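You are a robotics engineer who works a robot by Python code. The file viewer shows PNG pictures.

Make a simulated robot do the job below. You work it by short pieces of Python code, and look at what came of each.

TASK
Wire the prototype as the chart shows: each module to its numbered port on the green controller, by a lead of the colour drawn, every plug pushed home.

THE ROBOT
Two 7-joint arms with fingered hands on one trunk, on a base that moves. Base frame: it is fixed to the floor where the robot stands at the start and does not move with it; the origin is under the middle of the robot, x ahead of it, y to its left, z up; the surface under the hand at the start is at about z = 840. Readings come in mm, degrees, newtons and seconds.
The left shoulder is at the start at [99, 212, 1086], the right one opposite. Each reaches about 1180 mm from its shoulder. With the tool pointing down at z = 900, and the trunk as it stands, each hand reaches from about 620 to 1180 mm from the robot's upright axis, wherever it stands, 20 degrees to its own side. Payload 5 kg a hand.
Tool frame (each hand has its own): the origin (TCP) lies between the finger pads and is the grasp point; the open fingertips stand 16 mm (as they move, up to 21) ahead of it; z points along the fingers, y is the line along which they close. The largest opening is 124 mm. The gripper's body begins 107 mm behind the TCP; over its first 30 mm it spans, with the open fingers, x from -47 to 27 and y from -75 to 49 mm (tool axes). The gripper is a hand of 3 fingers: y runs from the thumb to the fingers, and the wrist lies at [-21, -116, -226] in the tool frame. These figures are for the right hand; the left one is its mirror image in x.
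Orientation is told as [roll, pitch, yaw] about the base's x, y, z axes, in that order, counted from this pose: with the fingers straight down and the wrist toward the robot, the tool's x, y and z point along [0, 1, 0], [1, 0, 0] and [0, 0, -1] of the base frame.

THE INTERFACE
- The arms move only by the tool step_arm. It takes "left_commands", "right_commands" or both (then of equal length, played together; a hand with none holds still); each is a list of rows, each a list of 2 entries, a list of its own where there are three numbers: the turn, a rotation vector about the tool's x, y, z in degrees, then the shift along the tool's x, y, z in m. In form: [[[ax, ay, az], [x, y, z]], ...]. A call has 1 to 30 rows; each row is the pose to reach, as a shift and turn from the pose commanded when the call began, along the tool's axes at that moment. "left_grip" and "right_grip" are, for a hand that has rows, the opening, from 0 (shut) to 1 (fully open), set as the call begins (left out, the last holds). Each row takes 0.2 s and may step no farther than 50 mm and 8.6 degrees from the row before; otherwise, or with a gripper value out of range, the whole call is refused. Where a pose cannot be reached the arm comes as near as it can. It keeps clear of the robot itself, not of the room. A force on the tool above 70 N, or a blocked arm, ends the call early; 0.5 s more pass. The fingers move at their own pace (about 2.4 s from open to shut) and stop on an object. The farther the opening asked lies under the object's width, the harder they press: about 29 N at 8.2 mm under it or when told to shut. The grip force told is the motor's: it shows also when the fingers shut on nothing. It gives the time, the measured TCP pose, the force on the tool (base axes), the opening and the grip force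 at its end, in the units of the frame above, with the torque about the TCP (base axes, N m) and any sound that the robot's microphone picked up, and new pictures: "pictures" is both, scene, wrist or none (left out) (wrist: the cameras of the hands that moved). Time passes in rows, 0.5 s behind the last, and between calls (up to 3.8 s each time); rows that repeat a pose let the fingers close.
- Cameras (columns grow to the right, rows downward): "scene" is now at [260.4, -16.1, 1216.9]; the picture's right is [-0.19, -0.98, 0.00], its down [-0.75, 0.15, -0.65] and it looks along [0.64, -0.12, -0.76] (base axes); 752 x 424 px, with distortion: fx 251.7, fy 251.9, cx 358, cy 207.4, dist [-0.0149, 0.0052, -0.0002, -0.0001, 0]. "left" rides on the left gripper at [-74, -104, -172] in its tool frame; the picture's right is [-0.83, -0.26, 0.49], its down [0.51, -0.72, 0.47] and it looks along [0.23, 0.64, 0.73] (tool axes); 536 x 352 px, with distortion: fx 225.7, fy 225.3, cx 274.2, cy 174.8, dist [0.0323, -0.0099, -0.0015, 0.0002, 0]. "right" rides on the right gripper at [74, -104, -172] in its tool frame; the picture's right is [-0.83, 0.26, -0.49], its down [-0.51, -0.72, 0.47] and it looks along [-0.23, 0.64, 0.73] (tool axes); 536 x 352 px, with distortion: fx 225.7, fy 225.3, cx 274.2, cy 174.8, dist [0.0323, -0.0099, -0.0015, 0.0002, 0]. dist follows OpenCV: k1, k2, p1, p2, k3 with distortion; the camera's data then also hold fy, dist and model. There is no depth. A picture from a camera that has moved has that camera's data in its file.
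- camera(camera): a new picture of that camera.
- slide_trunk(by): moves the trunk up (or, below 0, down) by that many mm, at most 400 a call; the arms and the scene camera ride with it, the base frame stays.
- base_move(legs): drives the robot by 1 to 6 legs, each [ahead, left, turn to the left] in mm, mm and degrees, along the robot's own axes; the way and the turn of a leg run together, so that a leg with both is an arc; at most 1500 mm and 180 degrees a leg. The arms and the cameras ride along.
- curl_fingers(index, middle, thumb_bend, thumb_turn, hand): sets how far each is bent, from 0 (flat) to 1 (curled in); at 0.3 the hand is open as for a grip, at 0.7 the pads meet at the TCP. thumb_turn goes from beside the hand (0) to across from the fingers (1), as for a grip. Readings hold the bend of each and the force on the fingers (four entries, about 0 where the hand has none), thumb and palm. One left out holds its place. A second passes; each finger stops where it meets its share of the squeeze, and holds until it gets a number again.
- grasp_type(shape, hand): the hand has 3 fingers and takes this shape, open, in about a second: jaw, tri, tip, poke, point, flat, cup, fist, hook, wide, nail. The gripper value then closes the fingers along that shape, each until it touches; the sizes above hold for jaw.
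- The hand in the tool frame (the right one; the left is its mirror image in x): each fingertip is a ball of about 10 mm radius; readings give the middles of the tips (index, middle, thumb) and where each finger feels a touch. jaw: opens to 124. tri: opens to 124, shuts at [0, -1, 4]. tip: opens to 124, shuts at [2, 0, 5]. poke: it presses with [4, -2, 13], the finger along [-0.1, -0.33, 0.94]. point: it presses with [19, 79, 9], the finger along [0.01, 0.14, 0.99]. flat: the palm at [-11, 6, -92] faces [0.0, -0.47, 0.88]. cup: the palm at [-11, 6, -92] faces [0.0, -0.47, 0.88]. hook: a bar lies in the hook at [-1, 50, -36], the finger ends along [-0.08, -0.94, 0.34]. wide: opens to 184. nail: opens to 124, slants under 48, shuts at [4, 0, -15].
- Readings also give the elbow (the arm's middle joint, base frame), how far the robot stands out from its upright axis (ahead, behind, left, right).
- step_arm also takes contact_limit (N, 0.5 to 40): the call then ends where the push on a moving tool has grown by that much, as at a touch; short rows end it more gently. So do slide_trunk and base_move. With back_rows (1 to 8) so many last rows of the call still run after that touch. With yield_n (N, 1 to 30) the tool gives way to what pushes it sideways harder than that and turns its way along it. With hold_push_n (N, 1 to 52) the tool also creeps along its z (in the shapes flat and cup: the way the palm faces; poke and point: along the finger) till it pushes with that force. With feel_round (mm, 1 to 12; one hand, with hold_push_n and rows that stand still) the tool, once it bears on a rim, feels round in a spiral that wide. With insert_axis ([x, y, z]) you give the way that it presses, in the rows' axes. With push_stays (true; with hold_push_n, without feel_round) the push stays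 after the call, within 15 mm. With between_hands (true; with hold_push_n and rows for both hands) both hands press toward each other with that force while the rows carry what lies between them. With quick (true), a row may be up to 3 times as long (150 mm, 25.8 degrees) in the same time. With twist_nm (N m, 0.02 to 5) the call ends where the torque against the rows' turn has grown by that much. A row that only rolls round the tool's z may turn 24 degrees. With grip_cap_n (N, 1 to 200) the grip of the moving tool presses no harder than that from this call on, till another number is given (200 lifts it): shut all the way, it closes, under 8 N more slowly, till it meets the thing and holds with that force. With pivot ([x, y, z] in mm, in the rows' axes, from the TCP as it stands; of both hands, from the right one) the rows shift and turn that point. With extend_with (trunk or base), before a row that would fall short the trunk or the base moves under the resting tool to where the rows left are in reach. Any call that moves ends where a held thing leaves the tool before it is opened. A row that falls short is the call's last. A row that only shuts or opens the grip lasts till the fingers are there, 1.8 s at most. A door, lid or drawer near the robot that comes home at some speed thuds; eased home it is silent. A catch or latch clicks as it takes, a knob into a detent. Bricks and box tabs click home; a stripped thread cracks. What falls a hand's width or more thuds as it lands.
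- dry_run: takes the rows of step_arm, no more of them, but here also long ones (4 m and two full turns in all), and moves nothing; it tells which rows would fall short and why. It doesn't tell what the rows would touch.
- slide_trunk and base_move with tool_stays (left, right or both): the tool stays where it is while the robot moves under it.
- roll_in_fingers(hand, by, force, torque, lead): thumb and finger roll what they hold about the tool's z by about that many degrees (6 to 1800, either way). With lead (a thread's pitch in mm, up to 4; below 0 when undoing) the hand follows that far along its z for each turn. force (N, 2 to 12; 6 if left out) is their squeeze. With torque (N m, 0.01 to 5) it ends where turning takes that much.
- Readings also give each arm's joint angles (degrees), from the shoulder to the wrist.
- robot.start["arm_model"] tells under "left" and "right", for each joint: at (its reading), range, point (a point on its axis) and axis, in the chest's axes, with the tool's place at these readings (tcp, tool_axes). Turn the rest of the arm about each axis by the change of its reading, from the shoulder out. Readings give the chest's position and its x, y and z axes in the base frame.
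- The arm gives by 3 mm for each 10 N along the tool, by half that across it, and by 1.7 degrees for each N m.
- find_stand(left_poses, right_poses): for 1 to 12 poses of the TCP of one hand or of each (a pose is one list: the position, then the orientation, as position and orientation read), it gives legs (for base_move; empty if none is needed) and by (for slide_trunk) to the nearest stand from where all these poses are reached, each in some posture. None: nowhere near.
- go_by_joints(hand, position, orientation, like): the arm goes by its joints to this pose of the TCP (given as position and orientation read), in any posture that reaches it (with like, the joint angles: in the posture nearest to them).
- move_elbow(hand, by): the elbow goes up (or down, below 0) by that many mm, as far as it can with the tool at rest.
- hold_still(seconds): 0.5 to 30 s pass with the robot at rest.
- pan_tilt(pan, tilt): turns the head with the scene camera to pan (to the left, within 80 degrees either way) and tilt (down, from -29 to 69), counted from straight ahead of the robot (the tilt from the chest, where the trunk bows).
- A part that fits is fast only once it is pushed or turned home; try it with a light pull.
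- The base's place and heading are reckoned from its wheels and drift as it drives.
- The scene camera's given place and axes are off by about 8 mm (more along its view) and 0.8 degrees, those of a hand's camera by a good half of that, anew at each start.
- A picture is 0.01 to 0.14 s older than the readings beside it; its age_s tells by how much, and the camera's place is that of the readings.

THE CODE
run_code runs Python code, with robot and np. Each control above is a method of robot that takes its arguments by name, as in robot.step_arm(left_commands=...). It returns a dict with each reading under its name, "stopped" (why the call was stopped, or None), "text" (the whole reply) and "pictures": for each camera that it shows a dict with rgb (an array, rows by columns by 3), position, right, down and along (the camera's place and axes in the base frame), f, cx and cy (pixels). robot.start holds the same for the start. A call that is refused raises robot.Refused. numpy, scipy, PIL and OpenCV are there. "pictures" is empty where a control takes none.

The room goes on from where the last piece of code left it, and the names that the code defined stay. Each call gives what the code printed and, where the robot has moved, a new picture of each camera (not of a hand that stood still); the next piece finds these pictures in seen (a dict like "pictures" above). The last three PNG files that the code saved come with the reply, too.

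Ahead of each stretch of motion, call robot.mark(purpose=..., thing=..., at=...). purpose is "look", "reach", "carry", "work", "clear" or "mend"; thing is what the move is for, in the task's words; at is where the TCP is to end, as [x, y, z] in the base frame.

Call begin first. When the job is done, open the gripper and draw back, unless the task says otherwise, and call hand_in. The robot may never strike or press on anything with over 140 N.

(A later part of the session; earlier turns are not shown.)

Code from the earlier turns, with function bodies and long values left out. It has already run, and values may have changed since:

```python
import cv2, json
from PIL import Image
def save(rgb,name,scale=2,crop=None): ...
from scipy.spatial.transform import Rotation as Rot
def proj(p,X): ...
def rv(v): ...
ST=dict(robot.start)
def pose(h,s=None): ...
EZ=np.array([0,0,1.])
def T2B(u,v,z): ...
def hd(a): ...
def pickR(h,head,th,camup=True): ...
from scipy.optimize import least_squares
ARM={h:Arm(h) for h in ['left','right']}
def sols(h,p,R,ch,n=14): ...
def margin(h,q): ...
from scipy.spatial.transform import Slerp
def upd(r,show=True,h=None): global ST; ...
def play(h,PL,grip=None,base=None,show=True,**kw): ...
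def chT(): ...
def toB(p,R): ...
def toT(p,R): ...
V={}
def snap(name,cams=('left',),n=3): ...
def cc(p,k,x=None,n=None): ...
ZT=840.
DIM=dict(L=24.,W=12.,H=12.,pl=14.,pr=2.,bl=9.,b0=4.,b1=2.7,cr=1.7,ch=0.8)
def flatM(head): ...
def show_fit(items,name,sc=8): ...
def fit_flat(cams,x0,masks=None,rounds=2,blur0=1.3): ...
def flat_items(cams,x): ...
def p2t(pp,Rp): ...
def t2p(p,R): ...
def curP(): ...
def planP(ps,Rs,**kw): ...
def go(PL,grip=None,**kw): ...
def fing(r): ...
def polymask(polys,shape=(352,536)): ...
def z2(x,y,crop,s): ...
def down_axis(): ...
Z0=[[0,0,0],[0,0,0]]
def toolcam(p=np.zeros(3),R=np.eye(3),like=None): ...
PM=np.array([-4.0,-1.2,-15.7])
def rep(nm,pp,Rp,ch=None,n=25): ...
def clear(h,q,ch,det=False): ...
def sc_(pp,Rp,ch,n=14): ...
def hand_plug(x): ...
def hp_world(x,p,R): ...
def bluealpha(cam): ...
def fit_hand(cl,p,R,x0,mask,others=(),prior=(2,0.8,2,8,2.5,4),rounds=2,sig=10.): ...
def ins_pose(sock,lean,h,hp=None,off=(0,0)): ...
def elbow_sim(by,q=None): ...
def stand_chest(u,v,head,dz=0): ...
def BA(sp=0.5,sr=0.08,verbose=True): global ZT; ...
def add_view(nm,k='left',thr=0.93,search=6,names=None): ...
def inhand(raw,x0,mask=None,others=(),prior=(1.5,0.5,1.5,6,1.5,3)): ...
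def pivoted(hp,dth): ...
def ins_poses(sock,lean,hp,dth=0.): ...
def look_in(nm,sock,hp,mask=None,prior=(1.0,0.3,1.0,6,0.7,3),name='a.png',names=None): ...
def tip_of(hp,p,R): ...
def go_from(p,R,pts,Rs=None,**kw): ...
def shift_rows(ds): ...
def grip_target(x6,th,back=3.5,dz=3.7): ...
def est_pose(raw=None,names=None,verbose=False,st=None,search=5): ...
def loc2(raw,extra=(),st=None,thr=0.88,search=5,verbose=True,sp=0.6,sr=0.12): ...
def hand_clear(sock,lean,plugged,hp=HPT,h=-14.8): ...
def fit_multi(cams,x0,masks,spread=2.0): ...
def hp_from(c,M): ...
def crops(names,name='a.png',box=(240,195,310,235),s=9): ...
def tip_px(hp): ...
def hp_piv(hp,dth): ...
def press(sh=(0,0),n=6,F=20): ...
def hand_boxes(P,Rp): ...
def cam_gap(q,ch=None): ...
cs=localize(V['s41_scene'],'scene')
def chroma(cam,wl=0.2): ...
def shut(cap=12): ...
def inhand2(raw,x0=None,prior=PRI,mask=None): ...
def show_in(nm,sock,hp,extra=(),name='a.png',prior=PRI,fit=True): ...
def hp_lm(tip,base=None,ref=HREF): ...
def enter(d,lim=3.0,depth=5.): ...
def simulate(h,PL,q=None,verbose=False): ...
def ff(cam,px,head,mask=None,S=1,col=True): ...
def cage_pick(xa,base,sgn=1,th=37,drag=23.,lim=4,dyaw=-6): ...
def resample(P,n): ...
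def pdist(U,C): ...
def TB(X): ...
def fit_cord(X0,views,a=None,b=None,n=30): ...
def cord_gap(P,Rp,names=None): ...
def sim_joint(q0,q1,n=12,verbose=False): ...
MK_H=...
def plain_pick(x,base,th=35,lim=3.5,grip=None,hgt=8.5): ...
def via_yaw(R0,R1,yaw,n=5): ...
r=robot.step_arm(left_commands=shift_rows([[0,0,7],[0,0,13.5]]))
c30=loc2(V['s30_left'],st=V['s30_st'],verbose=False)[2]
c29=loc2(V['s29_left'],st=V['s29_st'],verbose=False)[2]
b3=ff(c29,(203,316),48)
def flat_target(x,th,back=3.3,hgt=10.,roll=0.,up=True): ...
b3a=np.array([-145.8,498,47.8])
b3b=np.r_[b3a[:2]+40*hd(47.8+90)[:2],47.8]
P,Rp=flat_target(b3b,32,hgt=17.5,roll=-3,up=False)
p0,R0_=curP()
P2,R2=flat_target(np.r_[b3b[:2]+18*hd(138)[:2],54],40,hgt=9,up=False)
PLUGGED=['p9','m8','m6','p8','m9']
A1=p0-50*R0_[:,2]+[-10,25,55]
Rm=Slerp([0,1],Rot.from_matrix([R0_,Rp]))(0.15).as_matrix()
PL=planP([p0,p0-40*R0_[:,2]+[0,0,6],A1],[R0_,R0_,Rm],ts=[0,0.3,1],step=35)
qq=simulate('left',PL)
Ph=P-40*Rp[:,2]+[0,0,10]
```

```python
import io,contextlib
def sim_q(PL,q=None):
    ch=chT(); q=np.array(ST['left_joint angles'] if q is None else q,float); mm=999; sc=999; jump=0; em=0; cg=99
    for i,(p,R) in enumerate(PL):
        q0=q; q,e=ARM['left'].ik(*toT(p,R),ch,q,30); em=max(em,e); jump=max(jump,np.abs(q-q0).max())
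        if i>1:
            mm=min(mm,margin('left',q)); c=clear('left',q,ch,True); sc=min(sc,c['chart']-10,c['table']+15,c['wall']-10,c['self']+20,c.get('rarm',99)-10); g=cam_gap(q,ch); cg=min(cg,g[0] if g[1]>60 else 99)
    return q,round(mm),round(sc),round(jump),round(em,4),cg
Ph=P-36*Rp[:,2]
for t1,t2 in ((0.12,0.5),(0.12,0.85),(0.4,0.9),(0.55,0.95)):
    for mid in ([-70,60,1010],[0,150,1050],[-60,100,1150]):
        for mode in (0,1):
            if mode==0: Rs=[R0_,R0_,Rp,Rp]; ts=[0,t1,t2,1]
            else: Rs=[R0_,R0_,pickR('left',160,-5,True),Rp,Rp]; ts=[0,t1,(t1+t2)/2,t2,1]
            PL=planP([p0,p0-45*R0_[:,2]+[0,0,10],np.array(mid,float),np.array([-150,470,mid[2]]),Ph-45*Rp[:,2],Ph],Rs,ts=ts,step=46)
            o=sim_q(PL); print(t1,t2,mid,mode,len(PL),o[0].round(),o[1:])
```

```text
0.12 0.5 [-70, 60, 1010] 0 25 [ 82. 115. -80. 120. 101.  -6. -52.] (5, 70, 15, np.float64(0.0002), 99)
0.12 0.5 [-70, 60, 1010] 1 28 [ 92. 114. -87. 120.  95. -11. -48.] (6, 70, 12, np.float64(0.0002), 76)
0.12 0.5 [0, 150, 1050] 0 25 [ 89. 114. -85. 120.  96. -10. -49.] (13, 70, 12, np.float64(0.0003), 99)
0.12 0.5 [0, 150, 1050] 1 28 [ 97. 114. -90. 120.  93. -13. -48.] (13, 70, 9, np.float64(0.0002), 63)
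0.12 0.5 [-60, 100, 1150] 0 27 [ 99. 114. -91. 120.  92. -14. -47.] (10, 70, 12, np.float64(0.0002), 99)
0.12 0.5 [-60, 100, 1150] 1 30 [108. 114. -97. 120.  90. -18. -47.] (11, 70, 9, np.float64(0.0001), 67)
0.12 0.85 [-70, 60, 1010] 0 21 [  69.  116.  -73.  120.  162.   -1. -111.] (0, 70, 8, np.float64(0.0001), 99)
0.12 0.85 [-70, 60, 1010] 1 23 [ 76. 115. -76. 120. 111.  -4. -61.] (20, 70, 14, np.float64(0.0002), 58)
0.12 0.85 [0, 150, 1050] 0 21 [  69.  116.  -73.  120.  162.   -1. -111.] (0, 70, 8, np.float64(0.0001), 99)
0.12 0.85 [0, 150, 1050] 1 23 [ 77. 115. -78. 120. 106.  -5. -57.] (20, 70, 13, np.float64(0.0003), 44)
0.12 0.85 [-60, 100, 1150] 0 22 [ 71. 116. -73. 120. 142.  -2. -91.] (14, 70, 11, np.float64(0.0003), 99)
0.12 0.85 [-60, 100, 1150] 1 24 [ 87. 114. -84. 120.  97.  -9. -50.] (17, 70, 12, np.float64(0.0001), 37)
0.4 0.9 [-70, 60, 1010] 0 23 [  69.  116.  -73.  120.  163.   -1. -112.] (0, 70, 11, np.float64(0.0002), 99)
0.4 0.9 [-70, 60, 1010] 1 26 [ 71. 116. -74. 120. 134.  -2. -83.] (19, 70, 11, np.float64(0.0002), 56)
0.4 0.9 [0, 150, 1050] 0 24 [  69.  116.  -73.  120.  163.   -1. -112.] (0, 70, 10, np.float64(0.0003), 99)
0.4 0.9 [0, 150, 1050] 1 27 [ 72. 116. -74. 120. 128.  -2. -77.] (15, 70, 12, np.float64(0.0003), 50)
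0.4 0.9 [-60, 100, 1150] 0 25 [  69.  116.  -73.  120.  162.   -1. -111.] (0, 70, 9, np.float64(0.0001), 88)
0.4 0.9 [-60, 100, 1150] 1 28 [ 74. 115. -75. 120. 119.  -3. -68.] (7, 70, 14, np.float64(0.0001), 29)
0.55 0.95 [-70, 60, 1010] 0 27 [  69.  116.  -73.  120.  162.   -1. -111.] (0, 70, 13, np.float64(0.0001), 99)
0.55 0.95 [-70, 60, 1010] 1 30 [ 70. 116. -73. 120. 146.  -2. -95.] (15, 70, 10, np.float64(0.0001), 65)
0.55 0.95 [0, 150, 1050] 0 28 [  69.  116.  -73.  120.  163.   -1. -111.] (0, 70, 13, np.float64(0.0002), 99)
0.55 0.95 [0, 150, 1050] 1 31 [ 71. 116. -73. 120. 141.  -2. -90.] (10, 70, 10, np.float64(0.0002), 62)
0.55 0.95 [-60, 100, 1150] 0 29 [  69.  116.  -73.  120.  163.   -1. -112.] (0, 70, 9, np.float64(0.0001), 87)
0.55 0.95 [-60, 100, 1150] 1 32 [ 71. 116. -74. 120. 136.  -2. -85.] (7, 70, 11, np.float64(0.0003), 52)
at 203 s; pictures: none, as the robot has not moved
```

```python
robot.mark(purpose='clear',thing='blue plug in port 7',at=(pose('left')[0]+[0,30,30]).tolist())
r=robot.step_arm(left_commands=[Z0],left_grip=22/124); upd(r,True,'left')
p0,R0_=curP()
PL=planP([p0,p0-45*R0_[:,2]+[0,0,10],np.array([-10,150,1050.]),np.array([-150,470,1050.]),Ph-45*Rp[:,2],Ph],[R0_,R0_,Rp,Rp],ts=[0,0.12,0.55,1],step=46)
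PLUGGED=['p9','m8','m6','p8','m9']; simulate('left',PL); PLUGGED.append('p7')
robot.mark(purpose='reach',thing='blue lead for LAMP and port 6',at=PL[-1][0].tolist())
r=go(PL); fing(r)
snap('s65',('left','scene','right'),3); save(V['s65_left']['rgb'],'a.png',2.5); save(V['s65_right']['rgb'],'b.png',9,(90,160,230,270))
```

```text
left t 204.7 p [772.1, -317.6, 888.4] o [52.4, -7.1, -168.5] F [-0.4, 1.0, 0.0] w 23.5 g 0.2 q [83.5, 42.8, -54.9, 96.1, 124.0, -70.6, -129.3] elb [629.6, 237.1, 969.2]
  | left joints allow a turn about the tool's z of: [80.0, -140.0]
n 23 q_end [ 87. 114. -84. 120.  98.  -9. -50.] elbowT [-743.  545. 1277.] err 0.0002 margin 14 cam 99 jump 11 {'chart': 141, 'table': 54, 'boxes': 20, 'feat': 110, 'plugs': 37}
left t 210.4 p [783.9, 315.7, 878.2] o [32.0, -7.2, -59.0] F [-0.6, 0.9, 0.6] w 23.0 g 0.1 q [88.5, 114.2, -84.8, 120.2, 99.1, -8.6, -52.2] elb [256.0, 518.3, 1271.1]
  | left joints allow a turn about the tool's z of: [170.0, 0.0]
   tips [[-5.0, 20.8, -14.4], [13.5, -4.0, -56.9], [-3.1, -22.1, -16.5]] ff [0.1, 0.0, 0.1, 0.1, 0.1, 0.0] T [0.02, 0.02, 0.0] {}
at 210 s; pictures: scene, left, a.png, b.png
```

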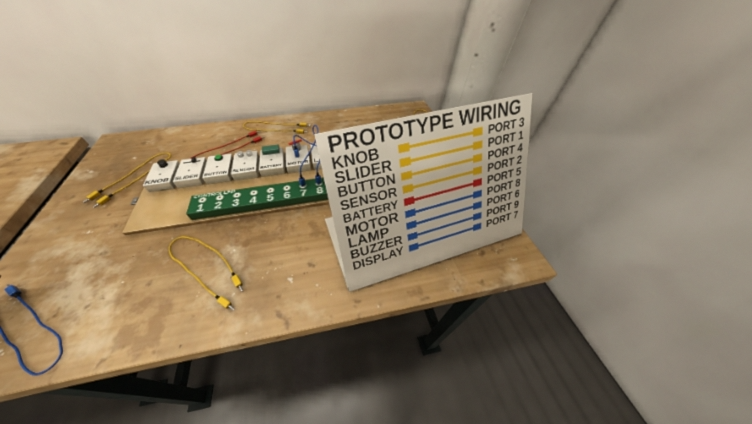

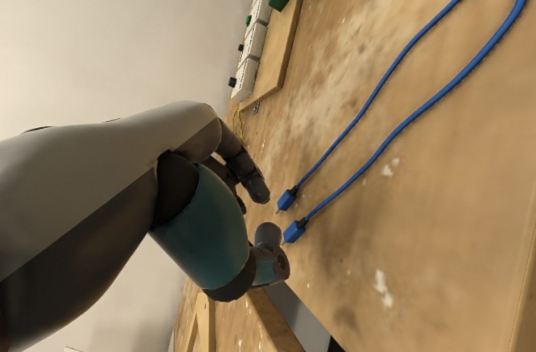

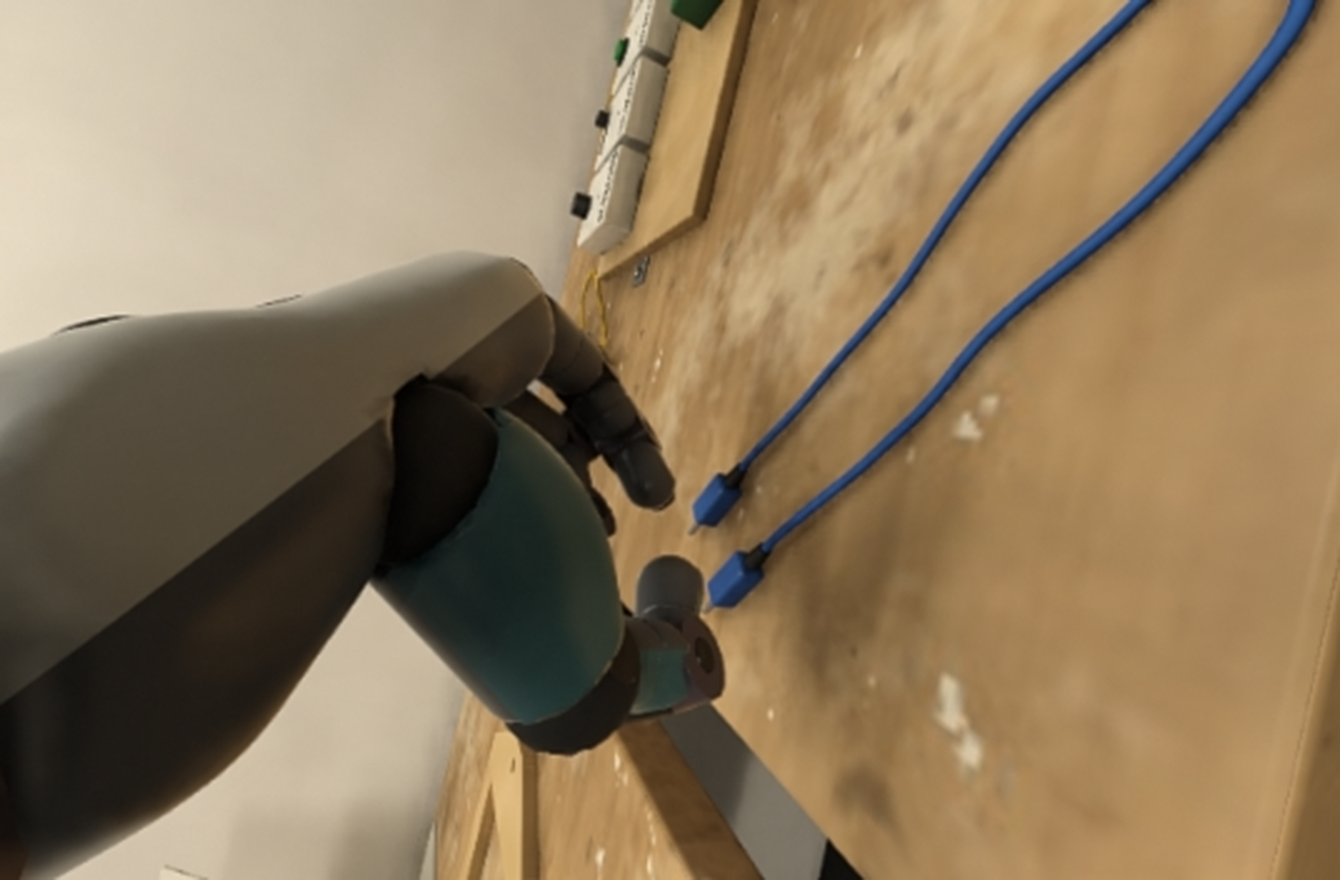

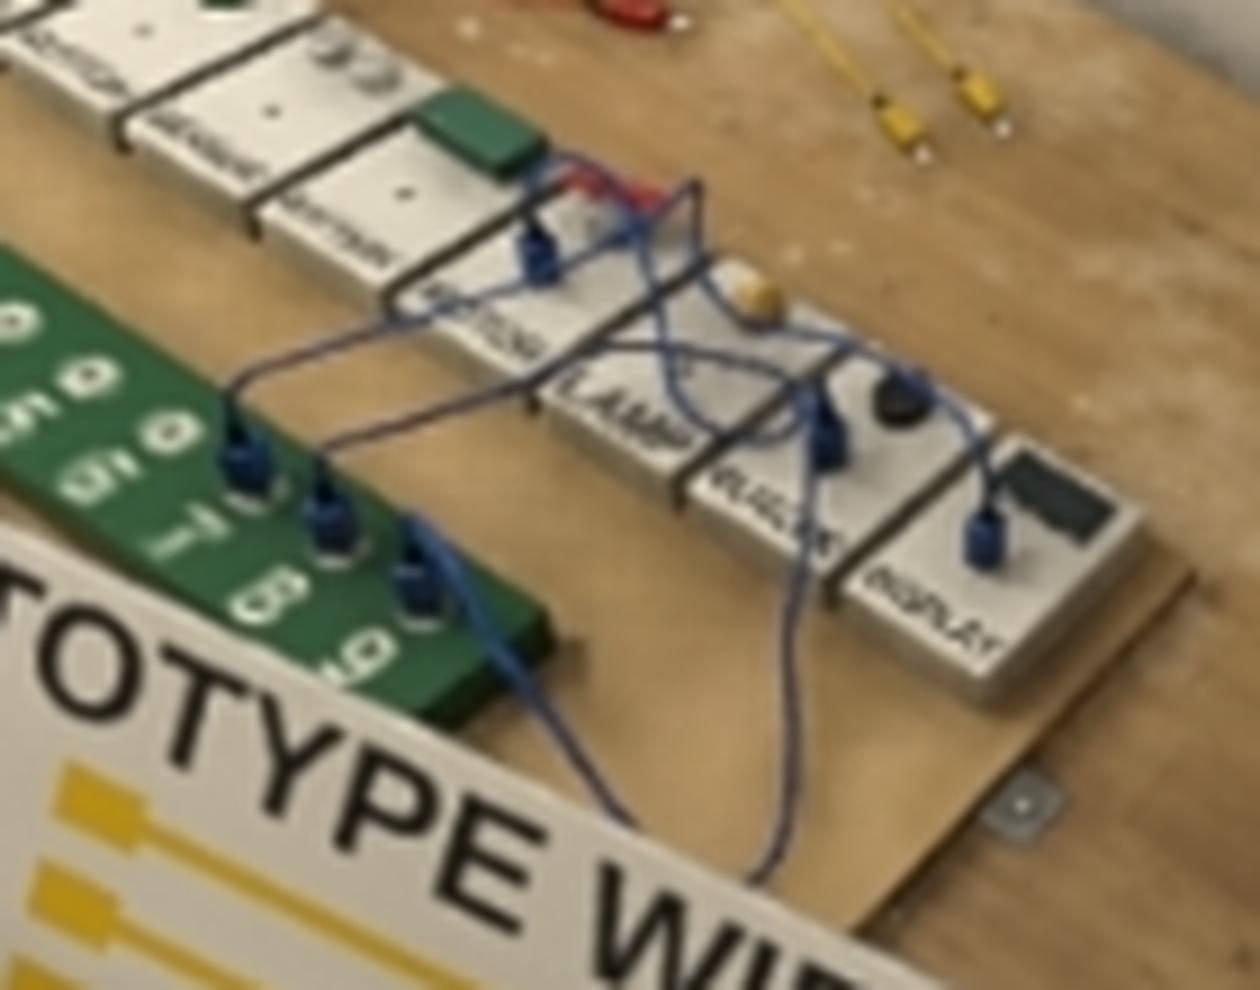

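```python
pB,RB,cl=loc2(V['s65_left']); S=2.5
xa=ff(cl,(735,580),48,MK_H,S); xb=ff(cl,(717,500),48,MK_H,S); print(xa.round(1),xb.round(1),b3a); show_fit(flat_items([cl],xa)+flat_items([cl],xb),'a.png')
```

```text
no sockets
[-174.6  523.9   47.2] [-144.7  496.8   46.8] [-145.8  498.    47.8]
at 210 s; pictures: a.png
```

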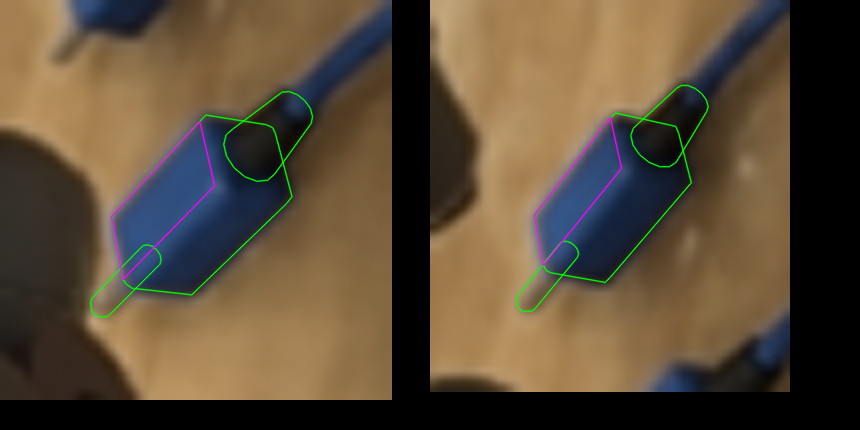

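```python
def cage_pick(xa,base,up=True,th=37,drag=23.,dyaw=6,hgt=17.5,roll=3):
    """twin on the index side: slide toward the thumb"""
    sg=1 if up else -1
    P,Rp=flat_target(xa,32,hgt=hgt,roll=roll*sg,up=up); side=-sg*hd(xa[2]+90)
    p0,R0_=t2p(*toT(*base))
    x1=np.r_[xa[:2]+(drag-6.5)*side[:2],xa[2]-sg*dyaw+(0 if not up else 2)]
    P2,R2=flat_target(x1,th,hgt=8.0,up=up); P2=P2+2.2*side; P1=P+drag*side
    PL=planP([p0,P-12*Rp[:,2],P],[R0_,Rp,Rp],ts=[0,0.6,1],step=14,e1=False)+planP([P,P1],[Rp,Rp],step=8,e0=False,e1=False)+planP([P1,P1+(P2-P1)*[1,1,0.35],P2],[Rp,R2,R2],ts=[0,0.6,1],step=4,e0=False)
    simulate('left',PL)
    return PL,x1
PL,x1=cage_pick(xa,(pB,RB),up=False,th=40,hgt=18,roll=4,dyaw=4)
r=play('left',PL,17/124,base=(pB,RB),contact_limit=4); fing(r); print(len(PL),curP()[0]-[0,0,ZT],x1)
raw=snap('s66',('left',),3); save(raw['rgb'],'a.png',7,(200,150,340,290))
```

```text
n 9 q_end [ 46. 116. -63. 120. 124.  19. -74.] elbowT [-640.  537. 1363.] err 0.0002 margin 23 cam 99 jump 41 {'table': 26}
left t 214.4 p [790.9, 340.5, 843.2] o [39.8, -3.6, -56.1] F [0.3, 0.8, 0.5] w 15.9 g 0.1 q [113.7, 113.9, -106.5, 120.6, 52.3, -15.5, -18.9] elb [230.1, 522.5, 1188.5]
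STOPPED: stopped in row 9 (left hand): the force on the tool changed by as much as was asked; the commanded pose now lies on the row's line, as far along as the tool got
  | left joints allow a turn about the tool's z of: [10.0, -70.0] | stopped in row 9 (left hand): the force on the tool changed by as much as was asked; the commanded pose now lies on the row's line, as far along as the tool got
   tips [[-5.2, 17.7, -13.5], [13.5, -4.0, -56.9], [-2.6, -19.0, -17.1]] ff [0.1, 0.0, 0.0, 0.1, 0.8, 0.0] T [-0.02, -0.01, 0.0] {'left_touch': [None, None, [-10.6, -12.9, -6.1]]}
9 [-193.15428245  532.30071251   11.74532073] [-186.72004693  535.13738676   51.18746175]
at 214 s; pictures: scene, left, a.png
```

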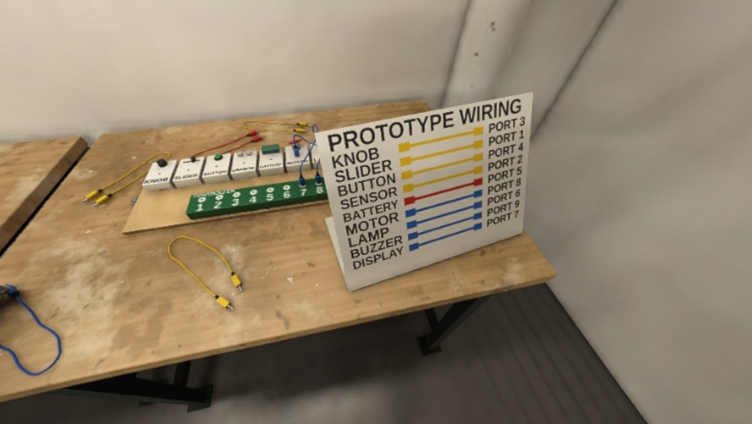

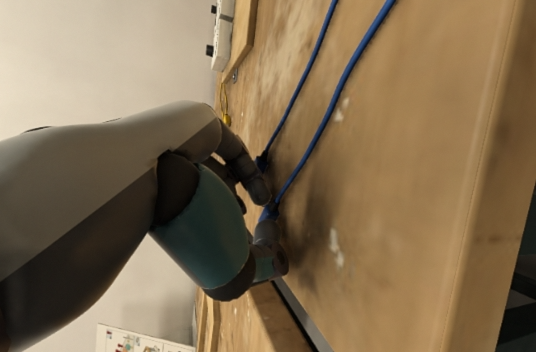

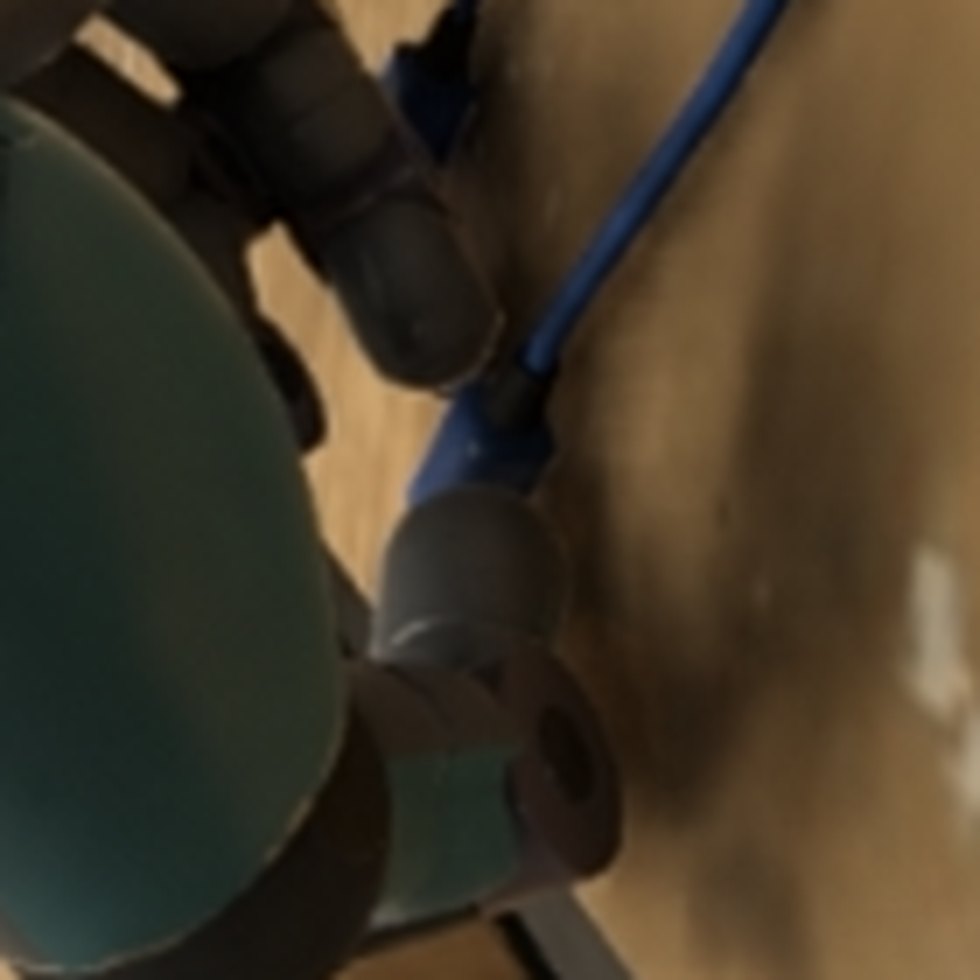

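```python
pB,RB,cl=loc2(raw); cr=(200,150)
MK_D0=polymask([[z2(*p_,cr,7) for p_ in [(370,650),(385,540),(420,495),(490,478),(550,510),(575,580),(570,660)]],[z2(*p_,cr,7) for p_ in [(320,270),(375,375),(430,395),(480,375),(505,320),(440,180)]]])
x,e=fit_flat([chroma(cl)],x1,[MK_D0],rounds=3); print(x.round(1),e)
hpf=hp_from(RB.T@(T2B(x[0],x[1],ZT+5.5)-pB),RB.T@flatM(x[2])); print(hpf.round(1))
x_,e=fit_flat([cl],x1,[MK_D0],rounds=3); print(x_.round(1),e); show_fit(flat_items([cl],x)+flat_items([cl],x_),'a.png')
```

```text
no sockets
[-187.5  537.4   53.3] 9.940058696944549
[ -2.3  -0.3  -6.1 -39.6   1.6   3.7]
[-190.5  535.3   55.6] 12.521450145427199
at 214 s; pictures: a.png
```

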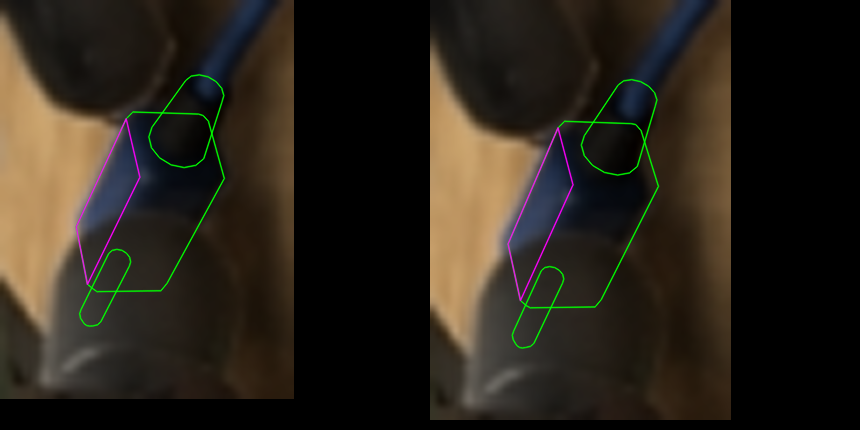

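```python
cam=cc(toolcam(like=raw),'left')
for ch_ in (True,False):
    x,it=fit_hand(chroma(cam) if ch_ else cam,np.zeros(3),np.eye(3),[-1.5,0.5,-9,-40,2,3],MK_D0,(),(3,0.7,3,1.5,3,3),rounds=3,sig=4 if ch_ else 7); print(x.round(1))
    if ch_: it1=[(cam,*it[0][1:])]
show_fit(it1+it,'a.png')
```

```text
[ -3.9   1.8 -13.3 -36.9   8.8   4.6]
[ -2.6   1.2  -9.7 -39.5   6.   10.8]
at 214 s; pictures: a.png
```

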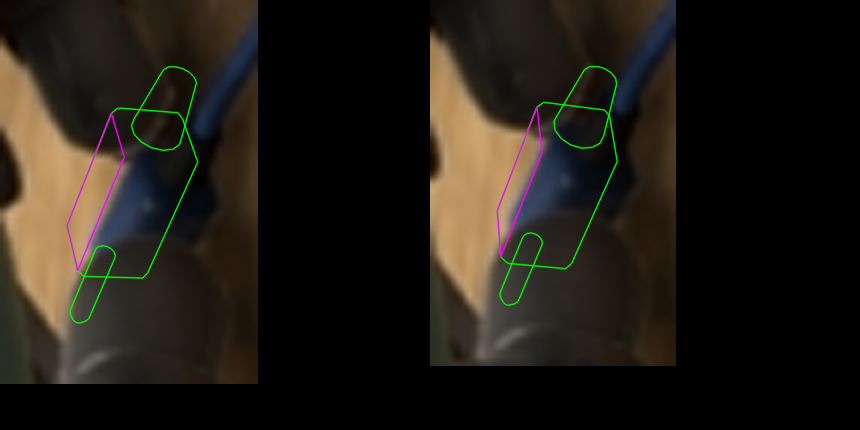

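```python
def d_marks(x):
    c_,M_=hand_plug(x); a,s,n=M_.T; s=s*np.sign(-s[1])
    return np.array([c_-22.6*a, c_-12.1*a+5.0*s+5.0*n, c_-12.3*a+5.2*s-5.2*n, c_-12.3*a-5.2*s+5.2*n, c_+12.3*a-5.2*s+5.2*n, c_+27.4*a])
LMs=np.array([z2(*p_,cr,7) for p_ in [(538,366),(475,450),(555,450)]])
pT,RT_=toT(pB,RB)
def f(x):
    uv=proj(cam,d_marks(x)); c_=pT+RT_@x[:3]
    return np.r_[((uv[:3]-LMs)/0.4).ravel(),(c_[2]-ZT-5.5)/1.0,(x[1]-0.5)/1.2,(x[3]+39.6)/1.5,(x[4]-2)/4,(x[5]-3.7)/3]
x=least_squares(f,[-2,0,-7,-39.6,2,3.7]).x; print(x.round(1),f(x).round(1)); show_fit([(cam,*hand_plug(x),DIM)],'a.png')
c_,M_=hand_plug(x); print('rel. to pinch: along',((c_-PM)@M_[:,0]).round(1),'up',((c_-PM)@M_[:,2]).round(1))
```

```text
[ -2.6   0.5  -6.2 -39.2  -1.6   3.6] [-0.6 -0.3  0.5 -0.2  0.1  0.5 -0.  -0.   0.3 -0.9 -0. ]
rel. to pinch: along 7.1 up -6.4
at 214 s; pictures: a.png
```

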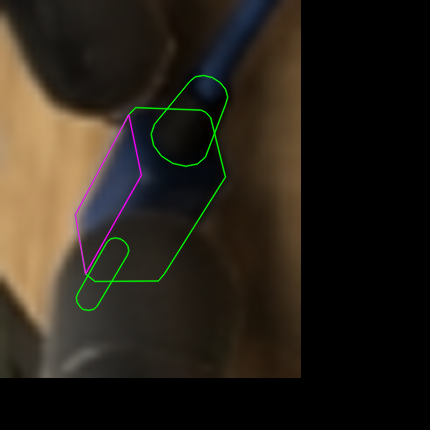

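```python
r=robot.step_arm(left_commands=shift_rows([1.5*hd(52)]*2),left_grip=0,grip_cap_n=12,hold_push_n=4,insert_axis=down_axis()); upd(r,True,'left'); fing(r)
raw=snap('s67',('left',),4); crops(['s66','s67'],'a.png',box=(240,185,300,240),s=13)
```

```text
left t 215.3 p [791.7, 342.9, 843.0] o [39.9, -3.7, -55.8] F [1.6, -0.1, 5.8] w 9.0 g 11.6 q [114.6, 113.8, -107.3, 120.4, 51.2, -15.8, -18.1] elb [233.3, 524.8, 1186.9]
  | left joints allow a turn about the tool's z of: [10.0, -70.0]
   tips [[-5.7, 13.4, -15.4], [12.9, -4.5, -58.2], [-3.1, -15.1, -16.5]] ff [9.2, 0.1, 0.0, 0.0, 4.7, 0.0] T [-0.11, 0.05, 0.01] {'left_touch': [[-7.9, 6.1, -11.0], None, [-2.9, -6.3, -16.3]]}
at 215 s; pictures: scene, left, a.png
```

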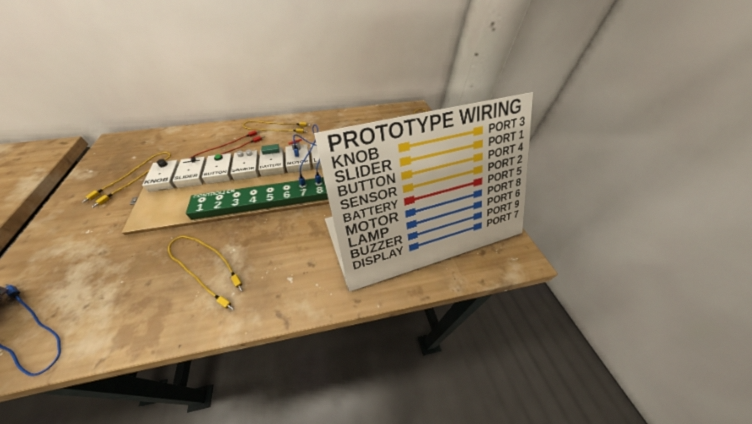

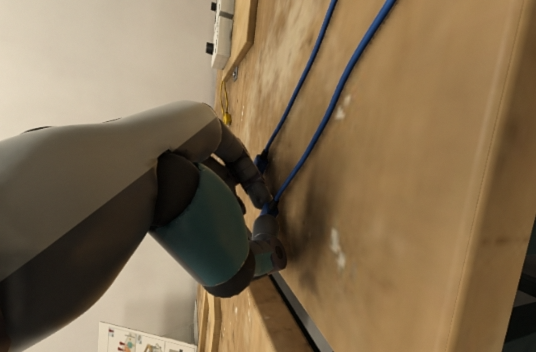

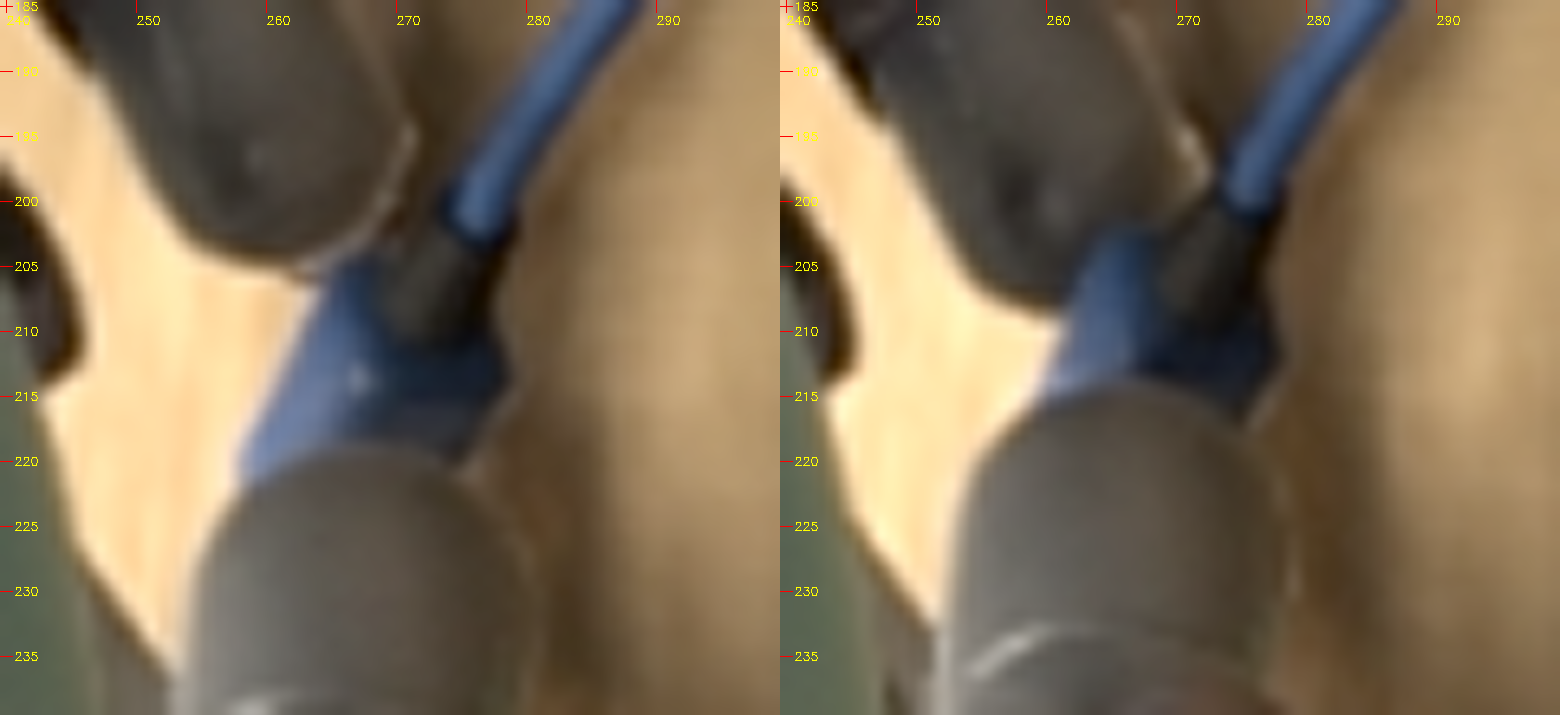

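```python
def hp_D(L,y0=-1.0,th0=-40,sth=4,yaw0=0.,syaw=1.5,name='a.png',raw_=None,idx=(0,1,2)):
    cam=cc(toolcam(like=raw_ or raw),'left')
    def f(x):
        uv=proj(cam,d_marks(x)); return np.r_[((uv[list(idx)]-np.array(L))/0.4).ravel(),(x[1]-y0)/0.4,(x[3]-th0)/sth,(x[4]-yaw0)/syaw,(x[5]-3)/4]
    x=least_squares(f,[-2,y0,-9,th0,yaw0,3]).x; c_,M_=hand_plug(x)
    print('D',x.round(1),'res',f(x).round(1),'along',((c_-PM)@M_[:,0]).round(1),'up',((c_-PM)@M_[:,2]).round(1),'tip',(c_+27.4*M_[:,0]).round(1)); show_fit([(cam,c_,M_,DIM)],name); return x
x=hp_D([(275.5,199.8),(266.5,212.7),(278,212)],y0=-0.7)
```

```text
D [ -3.6  -0.7 -10.7 -38.2  -0.5   0.7] res [-0.8 -0.1  0.5 -0.7  0.2  0.8 -0.   0.5 -0.3 -0.6] along 3.4 up -3.7 tip [17.9 -0.5  6.2]
at 215 s; pictures: a.png
```

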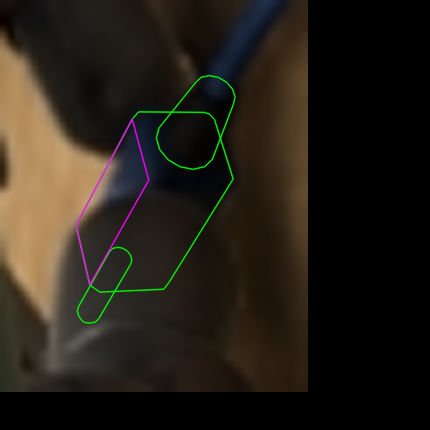

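```python
HP=x.copy(); p0,R0_=curP()
for LEAN in (80,95,110):
    pH,RH=t2p(*ins_pose('p6',LEAN,16,HP)); rep('p6 D %d'%LEAN,*t2p(*ins_pose('p6',LEAN,-15,HP)),n=10)
LEAN=95; pH,RH=t2p(*ins_pose('p6',LEAN,16,HP))
Rm=rv(np.cross(hd(62),-EZ)*50)@pickR('left',62,40,False); A1=np.array([-175,45,1230.])
print('plug axis at A1',hp_world(HP,*p2t(A1,Rm))[1][:,0].round(2))
PL=planP([p0,p0+[0,0,80],np.array([-215,450,1190.]),np.array([-190,230,1280.]),A1],[R0_,R0_,Rm],ts=[0,0.15,1],step=46)
qq=simulate('left',PL,verbose=True)
PL2=planP([A1,A1+[0,-5,-90],np.array([-40,-25,1020.]),pH+[-5,0,50],pH],[Rm,Rm,RH,RH],ts=[0,0.2,0.8,1],step=30)
q2=simulate('left',PL2,qq); simulate('left',[toB(*ins_pose('p6',LEAN,h,HP)) for h in (10,0,-15)],q2)
print(proj(cs,T2B(*A1)))
```

```text
p6 D 80 36 q[96, 61, -82, 114, 77, -22, 60] {'boxes': 6, 'plugs': 24}
p6 D 95 36 q[92, 61, -79, 121, 36, -31, 106] {'boxes': 6, 'plugs': 27}
p6 D 110 36 q[73, 56, -58, 127, 21, -51, 116] {'table': 52, 'boxes': 6, 'plugs': 25}
plug axis at A1 [ 0.31  0.59 -0.75]
0 [-183.  542.  865.] [ 111.  115. -102.  122.   56.  -17.  -21.] 0.0 105 {'table': 32}
1 [-185.  537.  911.] [107. 116. -94. 124.  63. -19. -25.] 0.0 107 {'table': 51}
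2 [-187.  528.  955.] [102. 118. -84. 125.  76. -23. -30.] 0.0002 108 {'table': 90}
3 [-191.  516.  998.] [101. 119. -77. 126.  86. -30. -33.] 0.0003 110 {}
4 [-195.  503. 1041.] [102. 119. -70. 126.  94. -37. -33.] 0.0001 110 {}
5 [-199.  487. 1083.] [102. 119. -64. 125.  99. -44. -31.] 0.0001 109 {}
6 [-201.  465. 1123.] [102. 117. -58. 125. 103. -51. -27.] 0.0001 108 {}
7 [-202.  437. 1158.] [102. 114. -51. 124. 105. -58. -22.] 0.0001 108 {}
8 [-202.  403. 1189.] [101. 111. -44. 124. 107. -64. -15.] 0.0001 108 {}
9 [-199.  363. 1212.] [ 99. 106. -36. 124. 107. -70.  -7.] 0.0001 109 {}
10 [-195.  320. 1228.] [ 97.  99. -29. 125. 107. -76.   2.] 0.0002 110 {}
11 [-191.  275. 1238.] [ 96.  90. -23. 126. 104. -84.  12.] 0.0002 110 {}
12 [-187.  229. 1241.] [ 98.  81. -21. 127. 101. -91.  21.] 0.0001 109 {}
13 [-183.  183. 1239.] [102.  73. -23. 129.  99. -95.  29.] 0.0001 108 {}
14 [-180.  138. 1234.] [104.  67. -26. 130.  97. -96.  37.] 0.0001 105 {}
15 [-176.   92. 1225.] [106.  62. -29. 132.  95. -97.  44.] 0.0 101 {}
16 [-174.   61. 1218.] [107.  59. -31. 132.  93. -97.  48.] 0.0 98 {}
17 [-173.   45. 1214.] [107.  57. -32. 133.  92. -96.  50.] 0.0 96 {}
n 18 q_end [107.  57. -32. 133.  92. -96.  50.] elbowT [-334.  483. 1143.] err 0.0003 margin 11 cam 99 jump 12 {'table': 32}
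n 16 q_end [ 61.  49. -36. 123.  49. -50.  78.] elbowT [-422.  443.  911.] err 0.0 margin 7 cam 99 jump 5 {'chart': 120, 'table': 14, 'boxes': 37, 'feat': 97, 'plugs': 28}
n 3 q_end [ 59.  49. -37. 121.  47. -47.  77.] elbowT [-432.  440.  901.] err 0.0001 margin 23 cam 99 jump 1 {'chart': 140, 'table': 5, 'boxes': 6, 'feat': 87, 'plugs': 27}
[[120.21538022  68.33722751]]
at 215 s; pictures: none, as the robot has not moved
```

```python
robot.mark(purpose='carry',thing='blue plug to port 6',at=PL2[-1][0].tolist())
PL=planP([p0,p0+[0,0,8],p0+[0,0,16]],[R0_,R0_],step=8,e1=False)+planP([p0+[0,0,16],p0+[0,0,80],np.array([-215,450,1190.]),np.array([-190,230,1280.]),A1],[R0_,R0_,Rm],ts=[0,0.15,1],step=46)
r=go(PL); fing(r)
raw=snap('s68',('left','scene','right'),2); save(V['s68_scene']['rgb'],'a.png',3,(0,0,400,340)); crops(['s67','s68'],'b.png',box=(240,185,300,240),s=13); save(V['s68_scene']['rgb'],'c.png',10,(70,30,170,120))
```

```text
left t 220.0 p [648.7, -135.9, 1210.4] o [-10.0, -2.0, -42.5] F [-0.3, 0.5, 0.6] w 6.1 g 6.0 q [112.0, 60.8, -39.2, 133.2, 93.3, -91.3, 50.0] elb [608.6, 353.1, 1167.5]
  | left joints allow a turn about the tool's z of: [210.0, -130.0]
   tips [[-5.9, 13.5, -14.2], [12.5, -2.6, -71.2], [-3.1, -15.1, -16.5]] ff [6.3, 0.0, 0.1, 0.0, 6.3, 0.1] T [-0.02, -0.02, -0.02] {'left_touch': [[-4.5, 5.9, -14.1], None, [-4.0, -5.4, -16.7]]}
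at 221 s; pictures: scene, left, a.png, b.png, c.png
```

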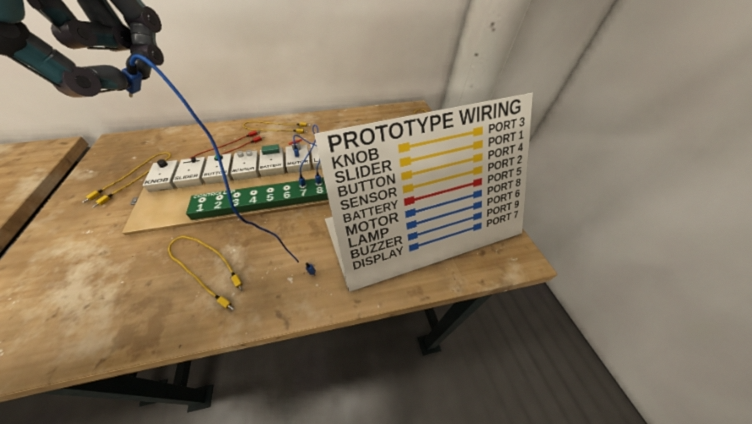

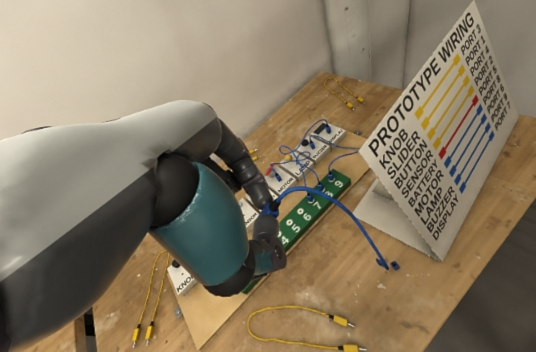

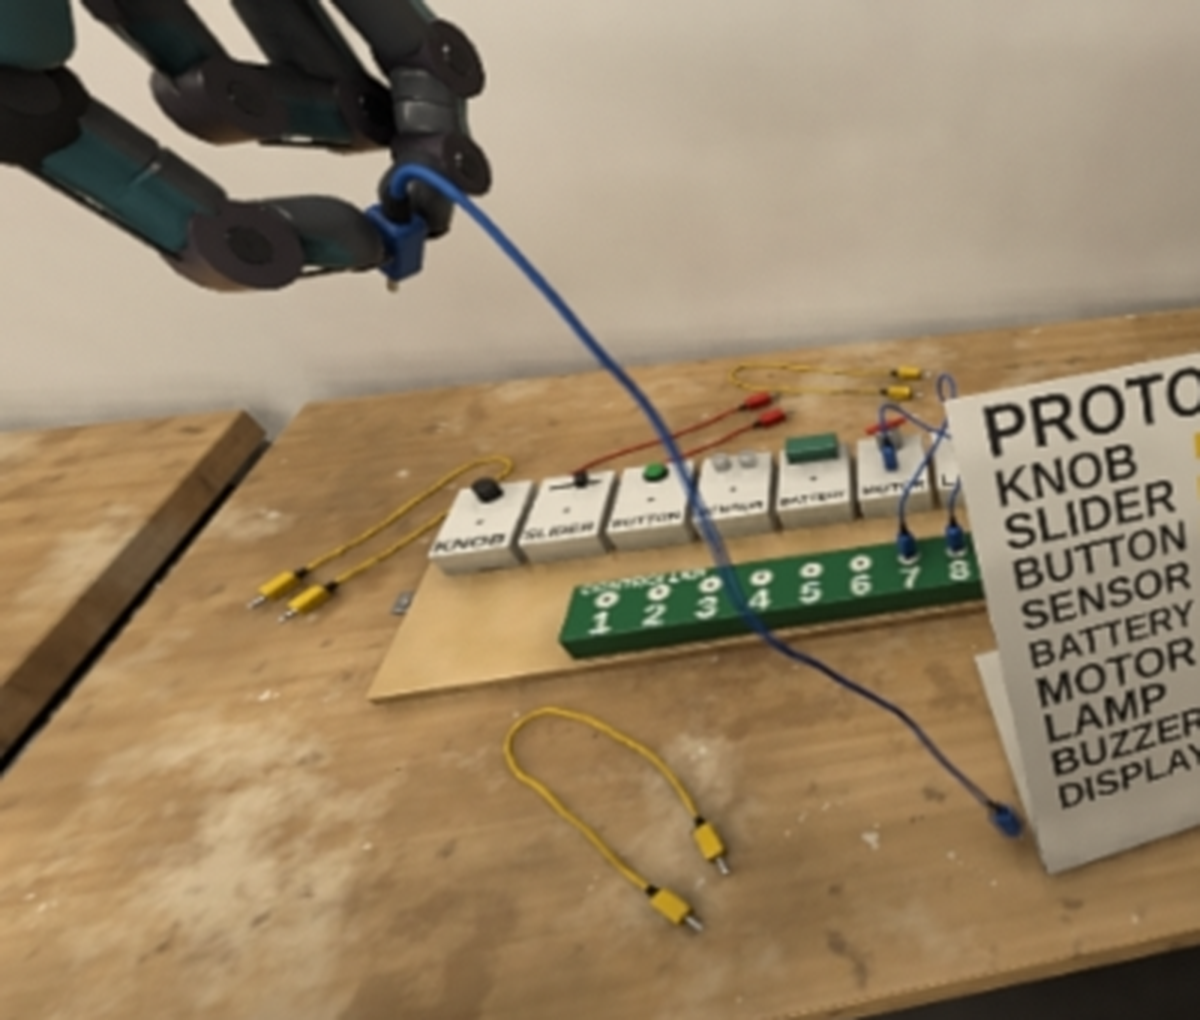

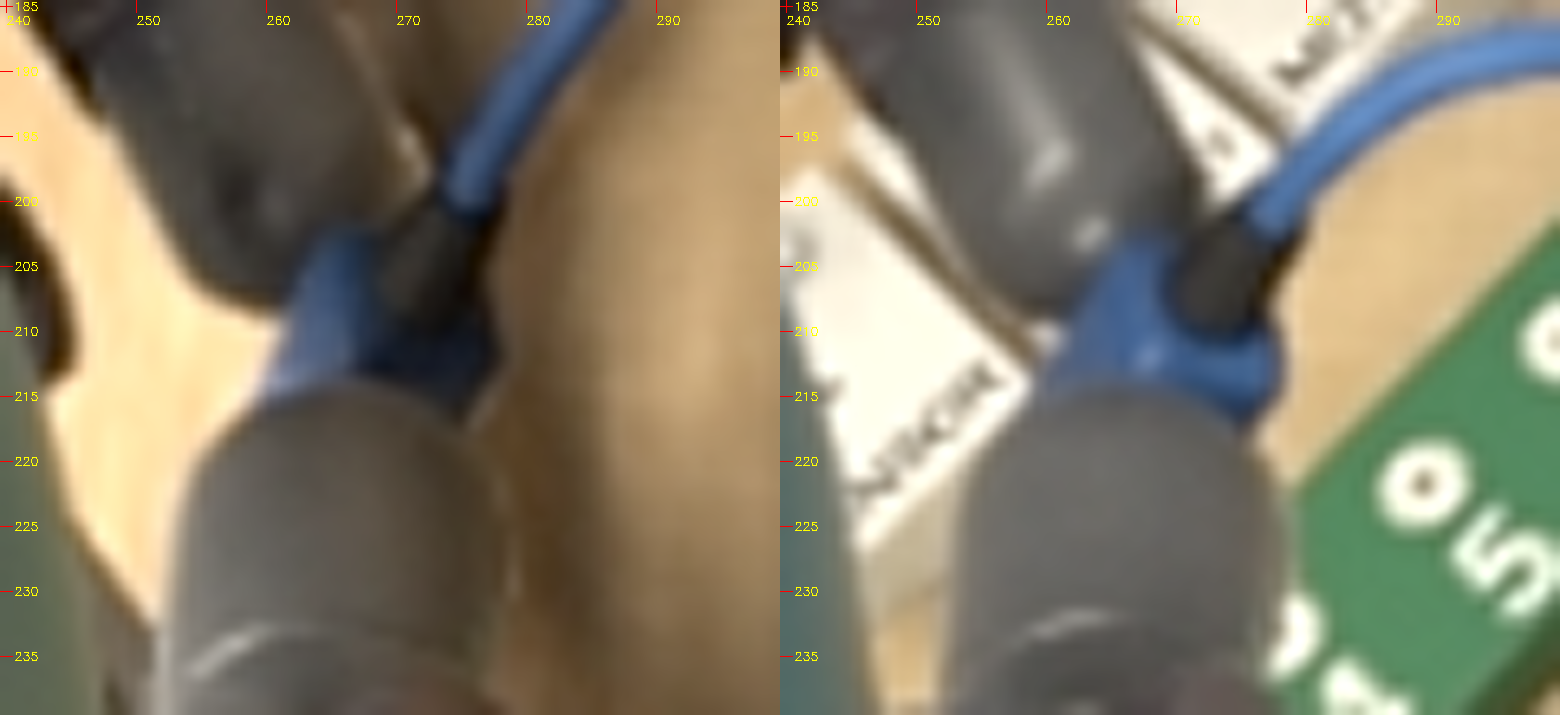

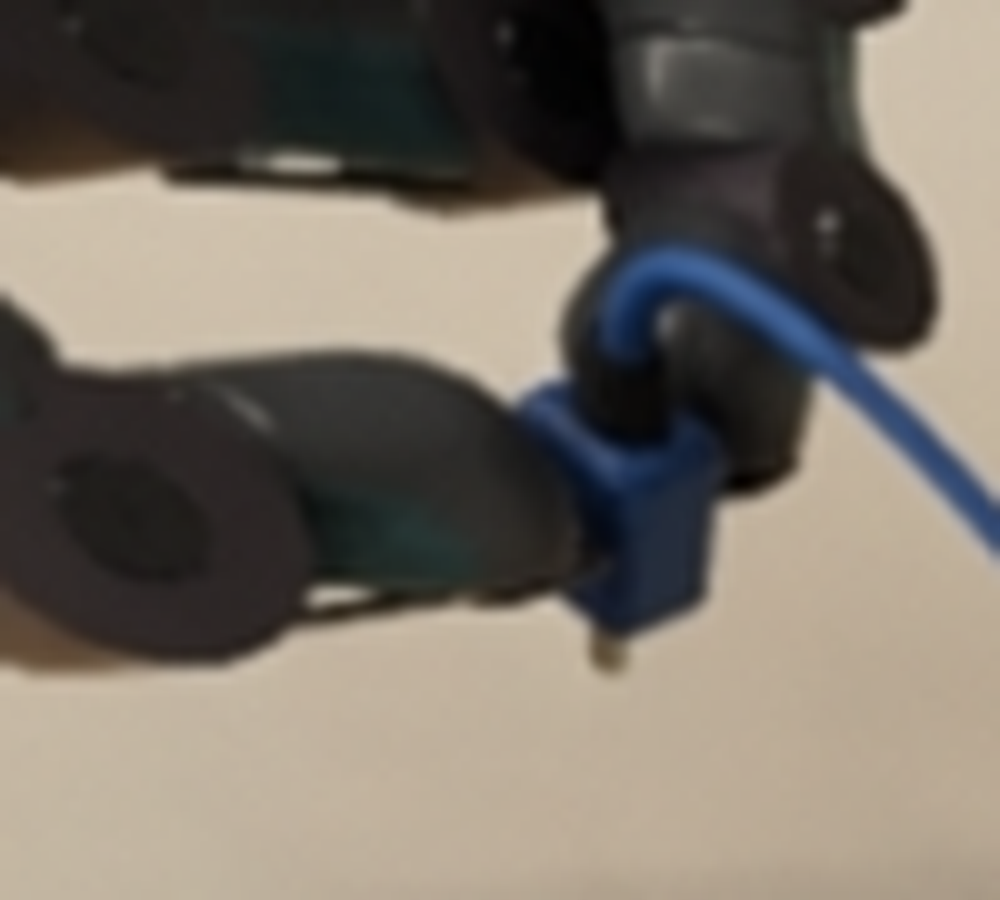

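```python
import inspect
raw=snap('s69',('left','scene','right'),4)
save(V['s69_scene'],'a.png') if False else None
print(HP, curP()[0], ST['left_joint angles'])
for k,n in (('scene','a.png'),('right','b.png'),('left','c.png')):
    im=np.asarray(V['s69_'+k]['rgbf']); im=np.clip(im,0,255).astype(np.uint8); Image.fromarray(cv2.resize(im,None,fx=2,fy=2,interpolation=cv2.INTER_CUBIC)).save(n)
```

```text
[ -3.61464601  -0.71047316 -10.73391323 -38.16269211  -0.4957698
   0.69411203] [-175.07789553   43.94651943 1224.95498652] [112.0, 60.8, -39.2, 133.2, 93.3, -91.3, 50.0]
at 223 s; pictures: a.png, b.png, c.png
```

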